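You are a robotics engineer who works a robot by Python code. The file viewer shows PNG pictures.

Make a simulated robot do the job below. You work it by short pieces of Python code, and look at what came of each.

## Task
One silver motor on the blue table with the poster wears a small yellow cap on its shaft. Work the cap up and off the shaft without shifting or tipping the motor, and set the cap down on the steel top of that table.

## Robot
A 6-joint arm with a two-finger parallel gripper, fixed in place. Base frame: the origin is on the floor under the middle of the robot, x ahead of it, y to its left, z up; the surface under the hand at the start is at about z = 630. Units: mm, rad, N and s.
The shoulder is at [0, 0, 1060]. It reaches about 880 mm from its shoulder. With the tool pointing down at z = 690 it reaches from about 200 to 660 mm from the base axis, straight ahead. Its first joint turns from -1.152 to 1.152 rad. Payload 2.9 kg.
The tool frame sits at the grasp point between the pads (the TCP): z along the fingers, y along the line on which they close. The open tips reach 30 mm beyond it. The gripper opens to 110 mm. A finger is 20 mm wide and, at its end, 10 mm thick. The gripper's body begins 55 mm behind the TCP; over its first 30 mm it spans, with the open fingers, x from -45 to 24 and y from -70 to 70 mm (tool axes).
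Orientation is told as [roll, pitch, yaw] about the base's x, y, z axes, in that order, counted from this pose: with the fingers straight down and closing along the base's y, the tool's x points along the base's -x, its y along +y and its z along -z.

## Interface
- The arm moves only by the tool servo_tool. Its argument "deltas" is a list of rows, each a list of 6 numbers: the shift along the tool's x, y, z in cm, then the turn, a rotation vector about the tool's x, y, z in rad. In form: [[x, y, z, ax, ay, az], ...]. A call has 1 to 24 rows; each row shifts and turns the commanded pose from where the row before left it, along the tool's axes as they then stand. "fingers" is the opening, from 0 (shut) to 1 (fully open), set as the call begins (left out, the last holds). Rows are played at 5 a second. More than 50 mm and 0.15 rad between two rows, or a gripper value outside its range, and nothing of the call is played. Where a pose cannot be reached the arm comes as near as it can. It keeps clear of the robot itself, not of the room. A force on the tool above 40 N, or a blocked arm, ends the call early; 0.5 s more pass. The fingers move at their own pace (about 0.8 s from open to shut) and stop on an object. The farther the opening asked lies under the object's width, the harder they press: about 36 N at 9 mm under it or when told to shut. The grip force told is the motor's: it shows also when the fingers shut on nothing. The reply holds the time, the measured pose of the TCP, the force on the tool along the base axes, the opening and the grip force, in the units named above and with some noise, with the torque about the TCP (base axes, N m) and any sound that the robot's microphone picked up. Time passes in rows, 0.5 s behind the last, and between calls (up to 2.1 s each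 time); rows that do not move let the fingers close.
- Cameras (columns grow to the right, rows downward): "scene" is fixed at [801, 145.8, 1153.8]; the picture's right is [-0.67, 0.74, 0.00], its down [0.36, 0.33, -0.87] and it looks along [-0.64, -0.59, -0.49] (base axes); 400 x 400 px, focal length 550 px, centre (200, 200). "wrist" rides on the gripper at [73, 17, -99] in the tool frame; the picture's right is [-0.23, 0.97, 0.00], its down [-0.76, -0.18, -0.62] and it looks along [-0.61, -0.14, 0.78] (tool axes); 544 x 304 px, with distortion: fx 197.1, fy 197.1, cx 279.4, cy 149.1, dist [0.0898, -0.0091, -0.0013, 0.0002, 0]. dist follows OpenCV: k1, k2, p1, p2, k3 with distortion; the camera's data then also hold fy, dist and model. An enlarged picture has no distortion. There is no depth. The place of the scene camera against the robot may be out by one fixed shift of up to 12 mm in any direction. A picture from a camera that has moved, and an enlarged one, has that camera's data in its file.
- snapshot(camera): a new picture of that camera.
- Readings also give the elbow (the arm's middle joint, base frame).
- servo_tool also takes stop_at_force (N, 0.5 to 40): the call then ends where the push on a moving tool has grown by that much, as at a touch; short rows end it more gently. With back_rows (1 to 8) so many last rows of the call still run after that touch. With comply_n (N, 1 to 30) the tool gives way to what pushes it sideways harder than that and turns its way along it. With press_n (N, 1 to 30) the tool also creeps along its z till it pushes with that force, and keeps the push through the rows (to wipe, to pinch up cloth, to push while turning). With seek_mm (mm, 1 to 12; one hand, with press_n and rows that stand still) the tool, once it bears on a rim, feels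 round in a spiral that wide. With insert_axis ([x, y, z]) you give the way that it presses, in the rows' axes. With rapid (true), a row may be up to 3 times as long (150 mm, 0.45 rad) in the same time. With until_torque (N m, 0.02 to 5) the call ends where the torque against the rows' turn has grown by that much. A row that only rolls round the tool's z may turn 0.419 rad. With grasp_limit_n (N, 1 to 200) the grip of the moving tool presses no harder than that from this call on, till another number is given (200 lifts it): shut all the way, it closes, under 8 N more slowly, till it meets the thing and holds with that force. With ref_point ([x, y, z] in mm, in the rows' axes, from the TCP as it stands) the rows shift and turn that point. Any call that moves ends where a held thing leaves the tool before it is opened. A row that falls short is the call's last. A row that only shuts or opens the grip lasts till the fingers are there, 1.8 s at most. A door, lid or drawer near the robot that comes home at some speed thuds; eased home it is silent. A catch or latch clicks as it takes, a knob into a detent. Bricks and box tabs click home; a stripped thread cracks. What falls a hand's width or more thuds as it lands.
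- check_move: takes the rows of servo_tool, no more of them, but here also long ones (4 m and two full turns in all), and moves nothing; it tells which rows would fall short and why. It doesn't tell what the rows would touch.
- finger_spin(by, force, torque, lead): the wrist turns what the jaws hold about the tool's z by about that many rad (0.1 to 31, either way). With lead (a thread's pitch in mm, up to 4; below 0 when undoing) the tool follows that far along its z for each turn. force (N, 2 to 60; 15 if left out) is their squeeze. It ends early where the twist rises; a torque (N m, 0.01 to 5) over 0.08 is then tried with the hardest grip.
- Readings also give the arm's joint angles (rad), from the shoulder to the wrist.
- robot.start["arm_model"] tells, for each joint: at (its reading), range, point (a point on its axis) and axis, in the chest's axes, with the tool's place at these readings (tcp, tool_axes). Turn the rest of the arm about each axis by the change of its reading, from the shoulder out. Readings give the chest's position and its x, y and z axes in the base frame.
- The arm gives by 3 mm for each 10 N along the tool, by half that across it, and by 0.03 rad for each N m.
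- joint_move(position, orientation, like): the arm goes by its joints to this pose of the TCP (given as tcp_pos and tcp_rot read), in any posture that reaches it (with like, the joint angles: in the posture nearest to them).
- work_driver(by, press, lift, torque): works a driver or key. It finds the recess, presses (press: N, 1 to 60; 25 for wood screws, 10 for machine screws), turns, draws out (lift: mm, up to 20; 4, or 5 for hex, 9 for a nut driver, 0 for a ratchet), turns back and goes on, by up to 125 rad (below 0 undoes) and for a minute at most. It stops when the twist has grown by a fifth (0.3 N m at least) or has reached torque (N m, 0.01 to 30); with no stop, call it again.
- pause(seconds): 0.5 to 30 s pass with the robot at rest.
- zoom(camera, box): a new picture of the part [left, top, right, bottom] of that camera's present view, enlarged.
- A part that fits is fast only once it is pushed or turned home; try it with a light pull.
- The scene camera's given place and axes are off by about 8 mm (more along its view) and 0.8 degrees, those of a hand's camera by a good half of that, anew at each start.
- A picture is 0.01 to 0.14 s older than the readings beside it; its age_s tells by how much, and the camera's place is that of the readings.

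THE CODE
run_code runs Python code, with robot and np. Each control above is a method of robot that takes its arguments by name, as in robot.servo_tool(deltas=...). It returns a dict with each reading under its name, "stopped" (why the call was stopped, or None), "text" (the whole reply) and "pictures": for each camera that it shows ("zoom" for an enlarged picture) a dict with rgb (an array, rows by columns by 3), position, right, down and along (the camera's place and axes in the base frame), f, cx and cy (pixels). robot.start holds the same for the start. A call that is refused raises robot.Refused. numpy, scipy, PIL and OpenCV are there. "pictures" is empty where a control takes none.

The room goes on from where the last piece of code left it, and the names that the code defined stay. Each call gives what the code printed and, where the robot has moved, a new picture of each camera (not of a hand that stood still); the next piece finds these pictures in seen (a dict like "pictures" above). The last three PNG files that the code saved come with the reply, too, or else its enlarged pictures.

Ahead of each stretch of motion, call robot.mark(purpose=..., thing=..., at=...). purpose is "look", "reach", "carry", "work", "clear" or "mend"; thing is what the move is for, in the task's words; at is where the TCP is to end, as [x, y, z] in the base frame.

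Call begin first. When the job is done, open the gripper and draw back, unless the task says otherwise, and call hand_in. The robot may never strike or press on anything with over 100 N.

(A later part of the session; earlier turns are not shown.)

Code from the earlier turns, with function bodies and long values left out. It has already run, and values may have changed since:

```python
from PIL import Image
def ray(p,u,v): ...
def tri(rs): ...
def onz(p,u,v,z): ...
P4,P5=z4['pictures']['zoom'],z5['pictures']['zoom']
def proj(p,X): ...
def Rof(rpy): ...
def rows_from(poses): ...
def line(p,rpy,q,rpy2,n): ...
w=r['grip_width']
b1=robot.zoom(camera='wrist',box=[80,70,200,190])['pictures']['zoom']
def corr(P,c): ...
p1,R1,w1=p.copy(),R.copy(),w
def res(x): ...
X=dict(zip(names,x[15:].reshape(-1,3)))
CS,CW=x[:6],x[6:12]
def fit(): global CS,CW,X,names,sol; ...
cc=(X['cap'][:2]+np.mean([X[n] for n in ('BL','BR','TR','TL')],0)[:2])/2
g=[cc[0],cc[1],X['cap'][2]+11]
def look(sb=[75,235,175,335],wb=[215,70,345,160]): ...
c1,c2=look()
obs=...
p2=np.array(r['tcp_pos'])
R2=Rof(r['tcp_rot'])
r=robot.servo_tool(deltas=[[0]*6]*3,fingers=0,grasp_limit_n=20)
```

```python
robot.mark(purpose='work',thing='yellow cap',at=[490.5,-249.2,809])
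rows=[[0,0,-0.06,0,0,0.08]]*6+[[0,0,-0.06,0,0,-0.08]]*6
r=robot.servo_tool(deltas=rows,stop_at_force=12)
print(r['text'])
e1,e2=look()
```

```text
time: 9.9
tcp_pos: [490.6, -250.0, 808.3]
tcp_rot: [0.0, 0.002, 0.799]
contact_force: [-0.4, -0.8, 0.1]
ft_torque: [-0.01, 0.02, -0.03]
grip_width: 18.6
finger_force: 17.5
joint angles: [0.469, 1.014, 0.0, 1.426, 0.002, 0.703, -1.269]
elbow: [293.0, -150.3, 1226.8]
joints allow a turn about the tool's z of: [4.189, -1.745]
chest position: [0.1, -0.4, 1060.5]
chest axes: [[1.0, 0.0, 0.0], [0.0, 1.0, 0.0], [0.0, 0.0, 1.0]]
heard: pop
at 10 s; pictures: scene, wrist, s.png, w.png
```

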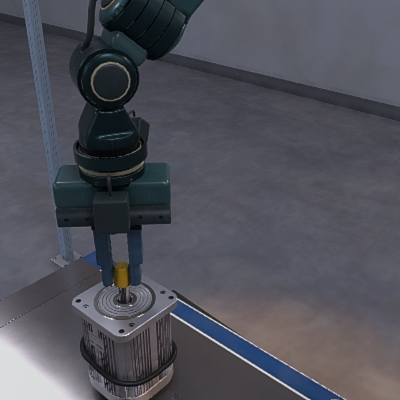

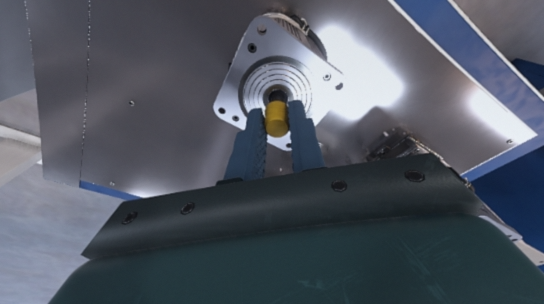

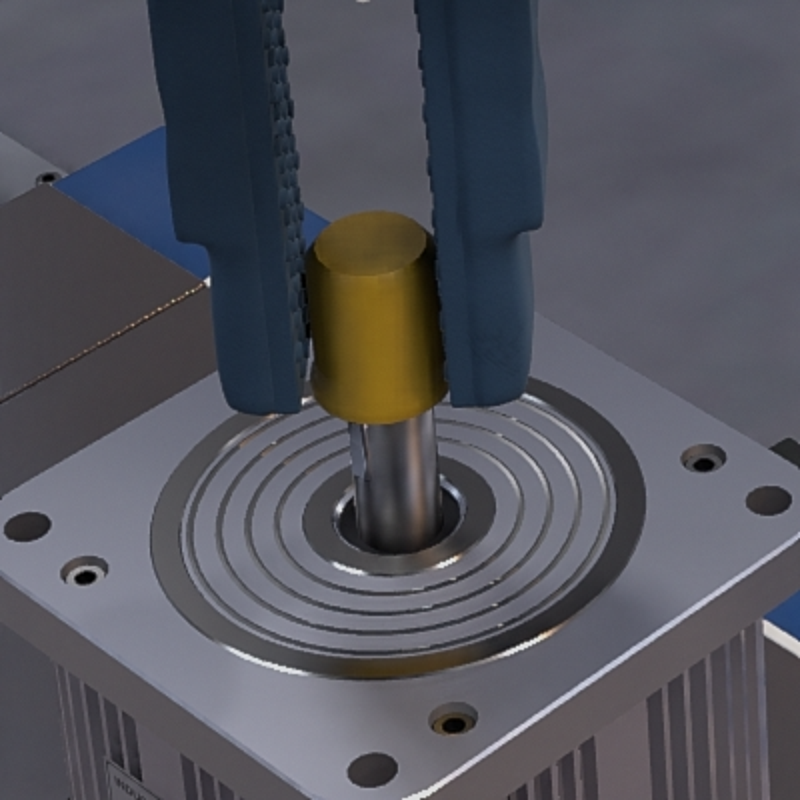

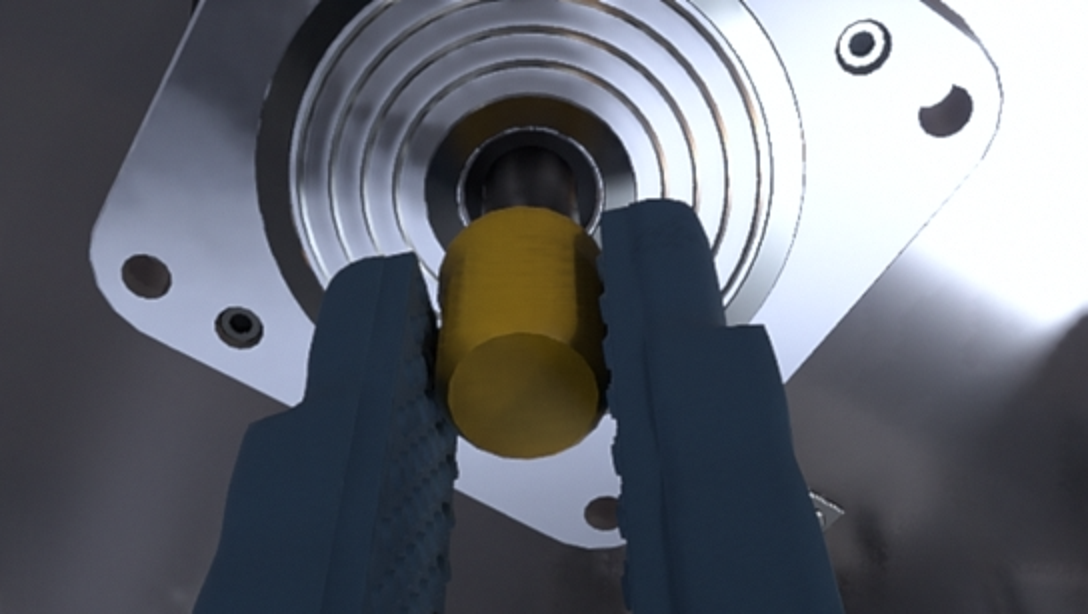

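```python
robot.mark(purpose='work',thing='yellow cap',at=[490.5,-249.5,840])
rows=[[0,0,-d/10,0,0,0] for d in (3,4,5,5,5,5,5)]
r=robot.servo_tool(deltas=rows,stop_at_force=10)
print(r['text'])
f1,f2=look(sb=[65,215,185,335])
Pc=corr(P4,CW);zt=629
for n,(u,v) in dict(edge2=(450,83),edge3=(760,3),boxfoot1=(627,308),boxfoot2=(742,288),m2a=(768,158),m2b=(910,143),m2c=(755,225)).items():
    print(n,onz(Pc,u/2,v/2,zt).round())
import cv2
im=cv2.resize(P4['rgb'],None,fx=2,fy=2)
for q in ([450,-125],[460,-120],[490,-375]):
    uv=proj(Pc,[*q,zt])[0]*2;cv2.circle(im,tuple(int(a) for a in uv),12,(255,0,0),2)
Image.fromarray(im).save('plan.png')
```

```text
time: 11.8
tcp_pos: [490.7, -249.4, 841.0]
tcp_rot: [0.0, 0.002, 0.797]
contact_force: [0.3, 0.1, -0.8]
ft_torque: [-0.02, 0.01, -0.02]
grip_width: 18.6
finger_force: 17.7
joint angles: [0.469, 0.951, 0.0, 1.436, 0.002, 0.754, -1.267]
elbow: [279.6, -142.3, 1248.5]
joints allow a turn about the tool's z of: [4.189, -1.745]
chest position: [0.1, -0.4, 1060.5]
chest axes: [[1.0, 0.0, 0.0], [0.0, 1.0, 0.0], [0.0, 0.0, 1.0]]
edge2 [ 377. -205.  629.]
edge3 [378.  -2. 629.]
boxfoot1 [ 569. -110.  629.]
boxfoot2 [572. -15. 629.]
m2a [473.   5. 629.]
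m2b [485. 104. 629.]
m2c [521.  -4. 629.]
at 12 s; pictures: scene, wrist, s.png, w.png, plan.png
```

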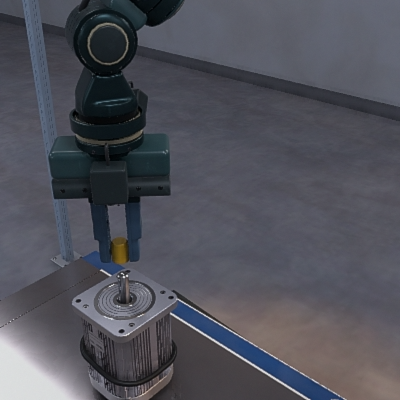

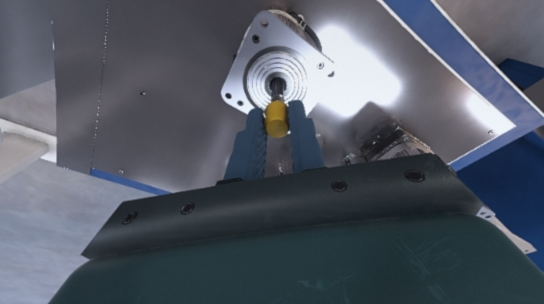

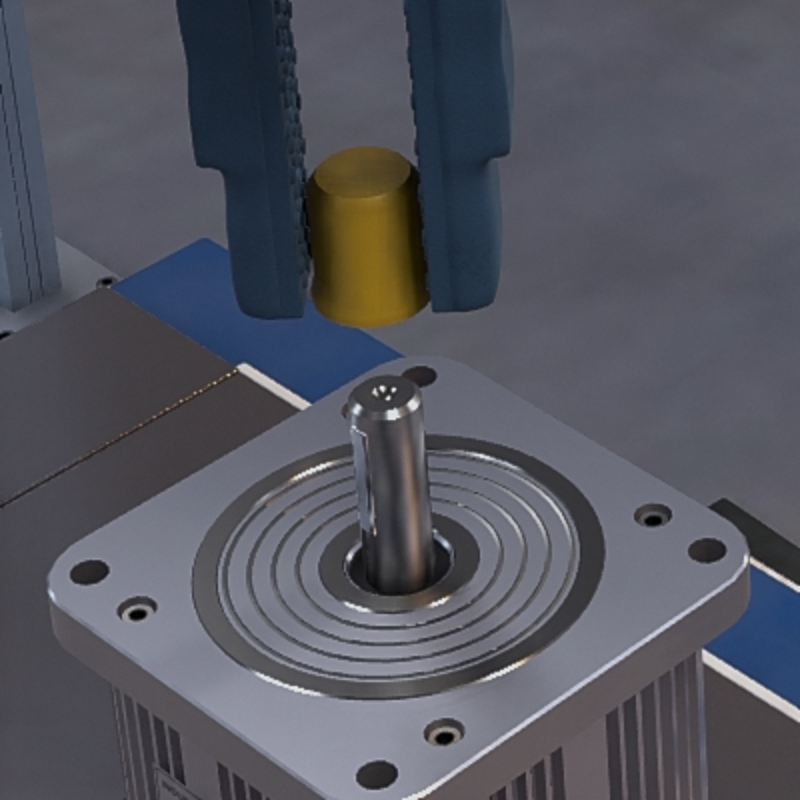

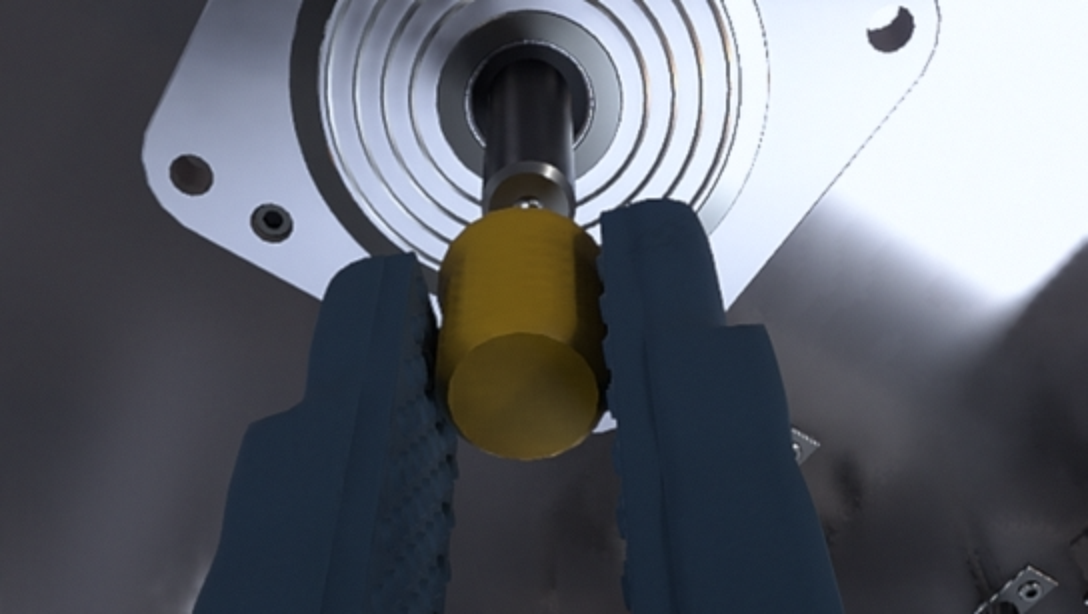

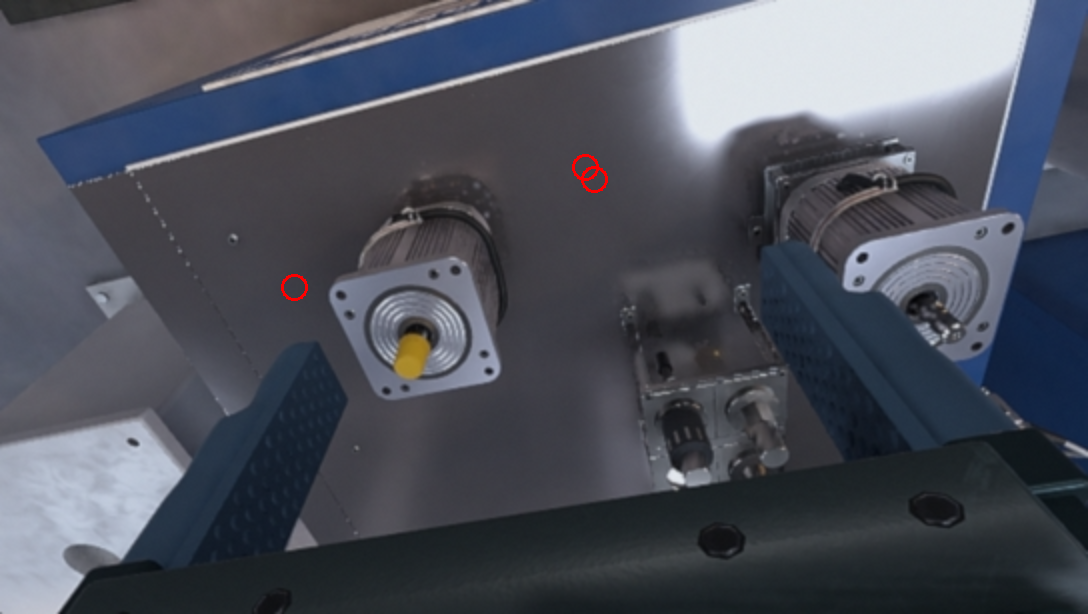

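```python
B=np.array([r['tcp_pos'],[445,-130,845],[435,-105,840],[435,-105,678]],float)
t=np.linspace(0,1,14);t=t*t*(3-2*t)
pts=[(1-a)**3*B[0]+3*a*(1-a)**2*B[1]+3*a*a*(1-a)*B[2]+a**3*B[3] for a in t]
print(np.round(pts))
Rk=Rof([0,0,0.8])
rows=rows_from([(q,Rk) for q in pts])
ck=robot.check_move(deltas=rows)['text'];print(ck)
if 'every row' in ck:
    robot.mark(purpose='carry',thing='yellow cap',at=[435,-105,662])
    r=robot.servo_tool(deltas=rows)
    print(r['text'])
    g1,g2=look(sb=[180,280,300,400])
```

```text
[[ 491. -249.  841.]
 [ 488. -243.  841.]
 [ 482. -228.  842.]
 [ 474. -206.  842.]
 [ 465. -182.  841.]
 [ 456. -160.  837.]
 [ 449. -140.  828.]
 [ 443. -126.  814.]
 [ 439. -116.  792.]
 [ 437. -110.  765.]
 [ 436. -107.  735.]
 [ 435. -105.  707.]
 [ 435. -105.  686.]
 [ 435. -105.  678.]]
every row is in reach
time: 14.8
tcp_pos: [435.1, -105.1, 677.3]
tcp_rot: [0.0, 0.002, 0.797]
contact_force: [-0.6, 0.2, -1.0]
ft_torque: [0.0, 0.0, 0.0]
grip_width: 18.6
finger_force: 18.1
joint angles: [0.236, 1.171, 0.0, 1.742, 0.002, 0.23, -1.031]
elbow: [336.4, -81.3, 1174.1]
joints allow a turn about the tool's z of: [4.014, -1.92]
chest position: [0.1, -0.4, 1060.5]
chest axes: [[1.0, 0.0, 0.0], [0.0, 1.0, 0.0], [0.0, 0.0, 1.0]]
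at 15 s; pictures: scene, wrist, s.png, w.png
```

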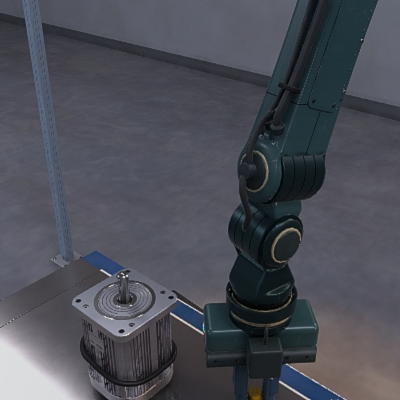

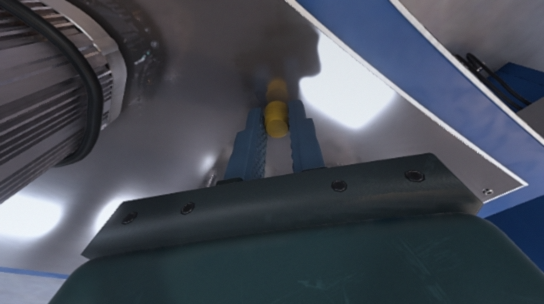

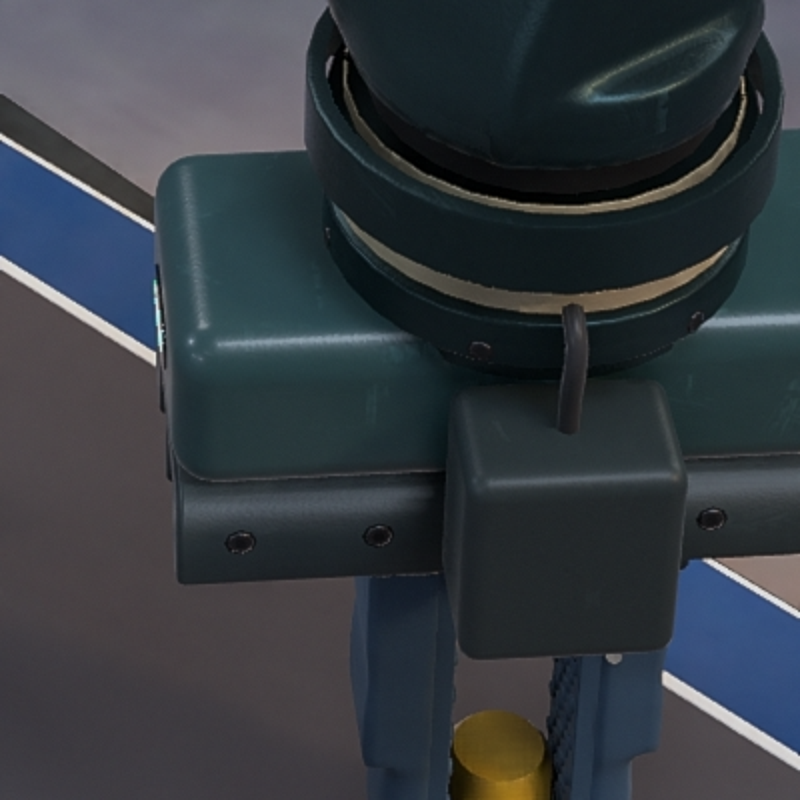

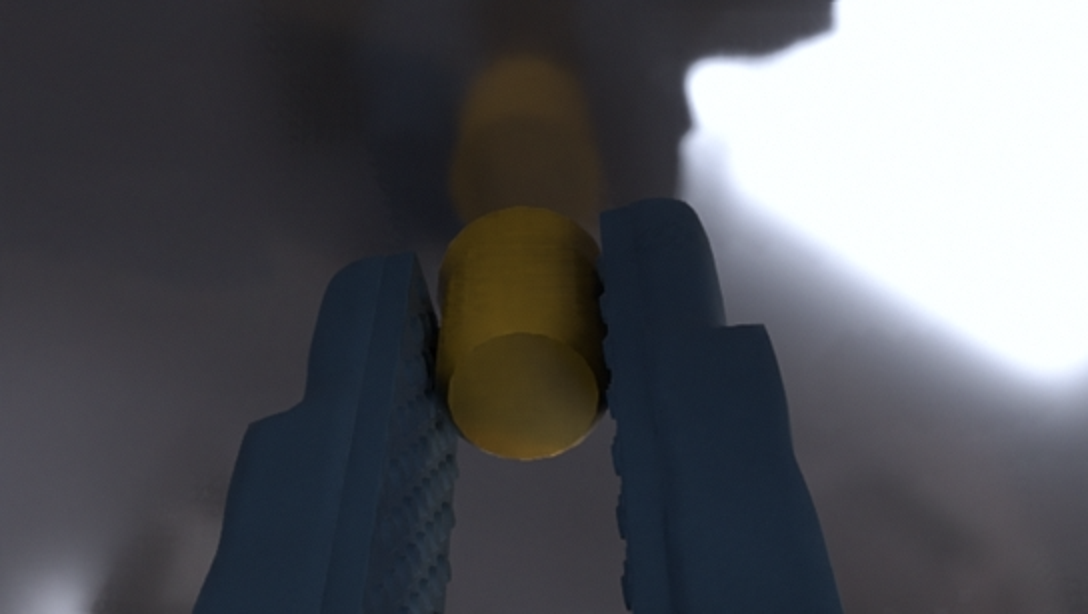

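```python
robot.mark(purpose='carry',thing='yellow cap',at=[435,-105,662])
rows=[[0,0,d/10,0,0,0] for d in [3,3,2.5,2]+[1.2]*10]
r=robot.servo_tool(deltas=rows,stop_at_force=3)
print(r['text'])
h1,h2=look(sb=[180,280,300,400])
```

```text
time: 17.3
tcp_pos: [435.5, -105.7, 663.2]
tcp_rot: [0.0, 0.002, 0.797]
contact_force: [0.8, 0.2, 0.3]
ft_torque: [0.04, 0.02, -0.03]
grip_width: 18.6
finger_force: 17.5
joint angles: [0.236, 1.206, 0.0, 1.721, 0.002, 0.216, -1.033]
elbow: [345.5, -82.3, 1165.3]
joints allow a turn about the tool's z of: [4.014, -1.92]
chest position: [0.1, -0.4, 1060.5]
chest axes: [[1.0, 0.0, 0.0], [0.0, 1.0, 0.0], [0.0, 0.0, 1.0]]
stopped in row 10: the force on the tool changed by as much as was asked; the commanded pose now lies on the row's line, as far along as the tool got
at 17 s; pictures: scene, wrist, s.png, w.png
```

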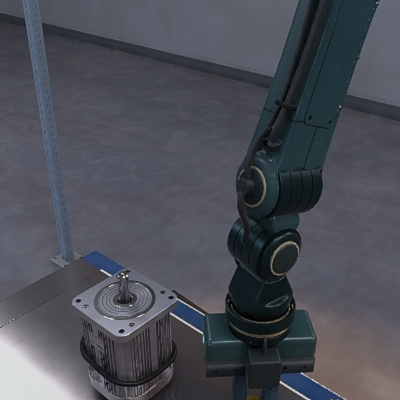

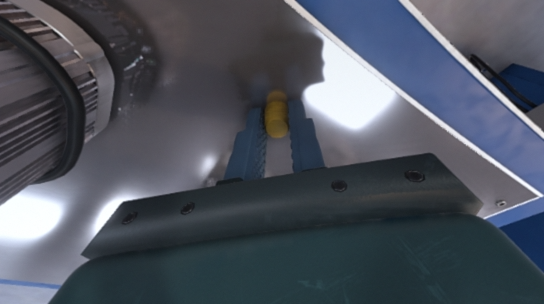

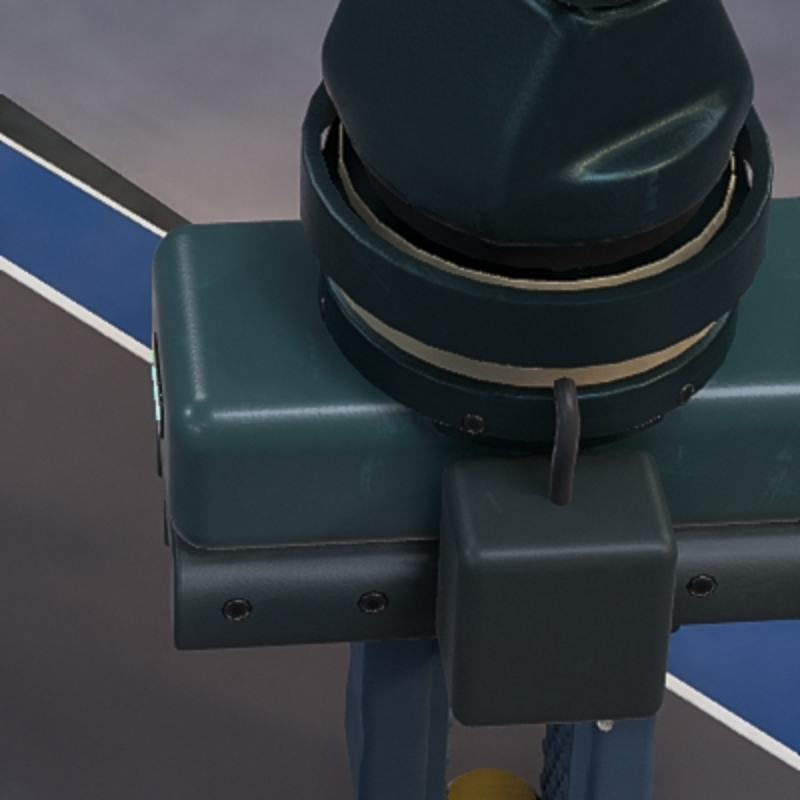

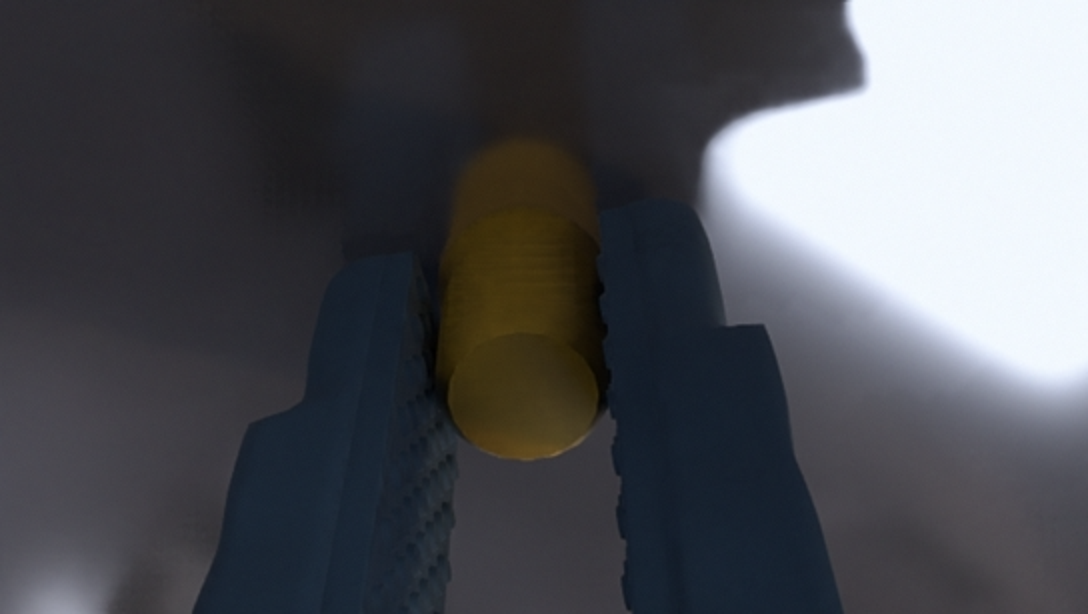

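```python
robot.mark(purpose='clear',thing='yellow cap',at=[435,-105,850])
p=np.array(r['tcp_pos'])
rows=[[0]*6]*3+rows_from(line(p,[0,0,0.8],[p[0],p[1],850],[0,0,0.8],9))
r=robot.servo_tool(deltas=rows,fingers=0.55)
print(r['text'])
k1,k2=look(sb=[75,235,175,335],wb=[150,0,430,160])
# motor shift check against the picture taken before the grip
for nm,(y0,y1,x0_,x1) in dict(left=(245,305,0,65),front=(340,398,160,250),right=(212,265,335,399)).items():
    A=cv2.cvtColor(c1['rgb'],cv2.COLOR_RGB2GRAY)[y0:y1,x0_:x1].astype(np.float32)
    Bm=cv2.cvtColor(k1['rgb'],cv2.COLOR_RGB2GRAY)[y0:y1,x0_:x1].astype(np.float32)
    print(nm,cv2.phaseCorrelate(A,Bm))
```

```text
time: 20.7
tcp_pos: [434.1, -104.7, 851.1]
tcp_rot: [0.0, 0.002, 0.797]
contact_force: [-0.6, -0.6, -0.1]
ft_torque: [-0.03, 0.0, 0.01]
grip_width: 60.4
finger_force: 0.0
joint angles: [0.236, 0.745, 0.0, 1.888, 0.002, 0.51, -1.033]
elbow: [260.4, -63.5, 1311.2]
joints allow a turn about the tool's z of: [4.014, -1.92]
chest position: [0.1, -0.4, 1060.5]
chest axes: [[1.0, 0.0, 0.0], [0.0, 1.0, 0.0], [0.0, 0.0, 1.0]]
left ((-0.008261253050591222, -0.0007047981023191596), 0.9905840909039533)
front ((-0.038100032975876275, -0.15778302360456564), 0.8980094132600007)
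right ((-0.03230911394923197, 0.004217465309704238), 0.9760917626597263)
at 21 s; pictures: scene, wrist, s.png, w.png
```

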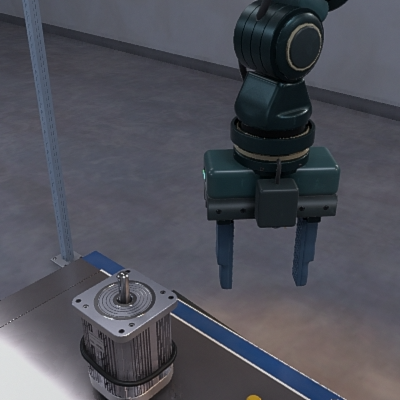

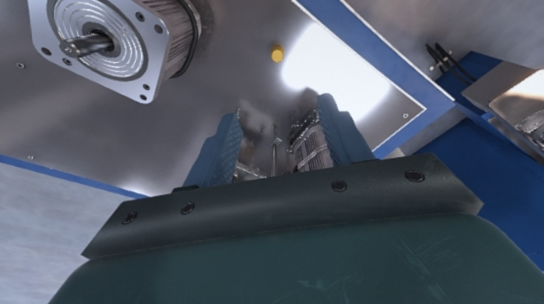

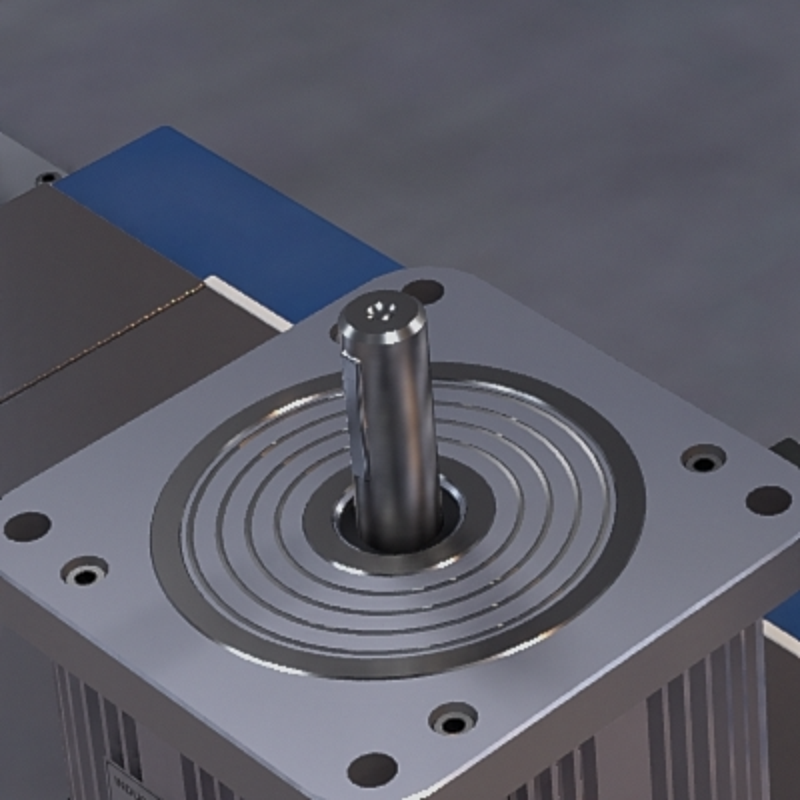

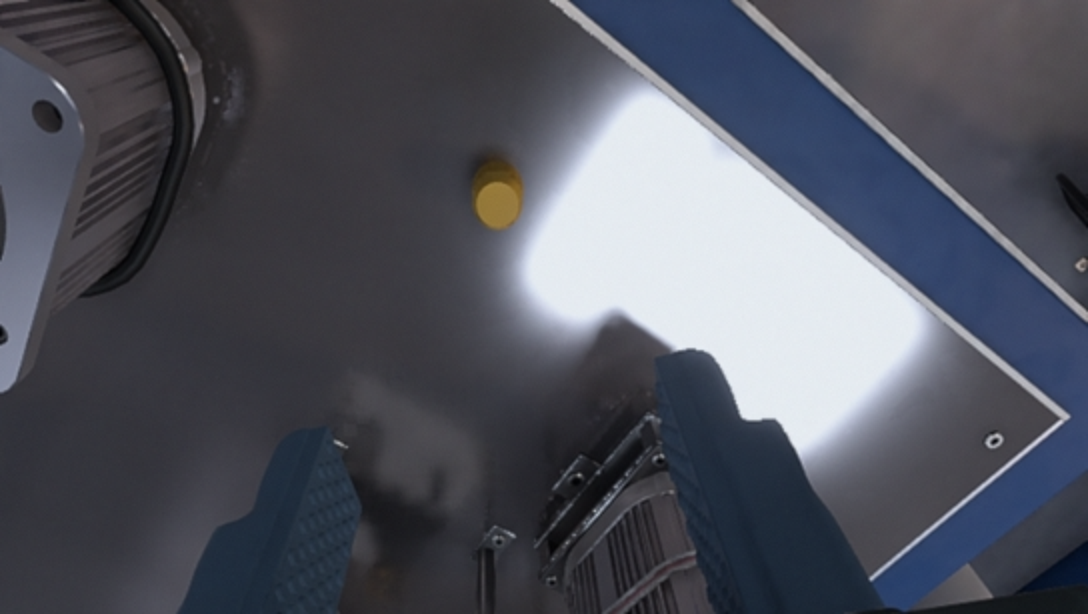

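Request:
hand_in()

```text
Handed in.
```

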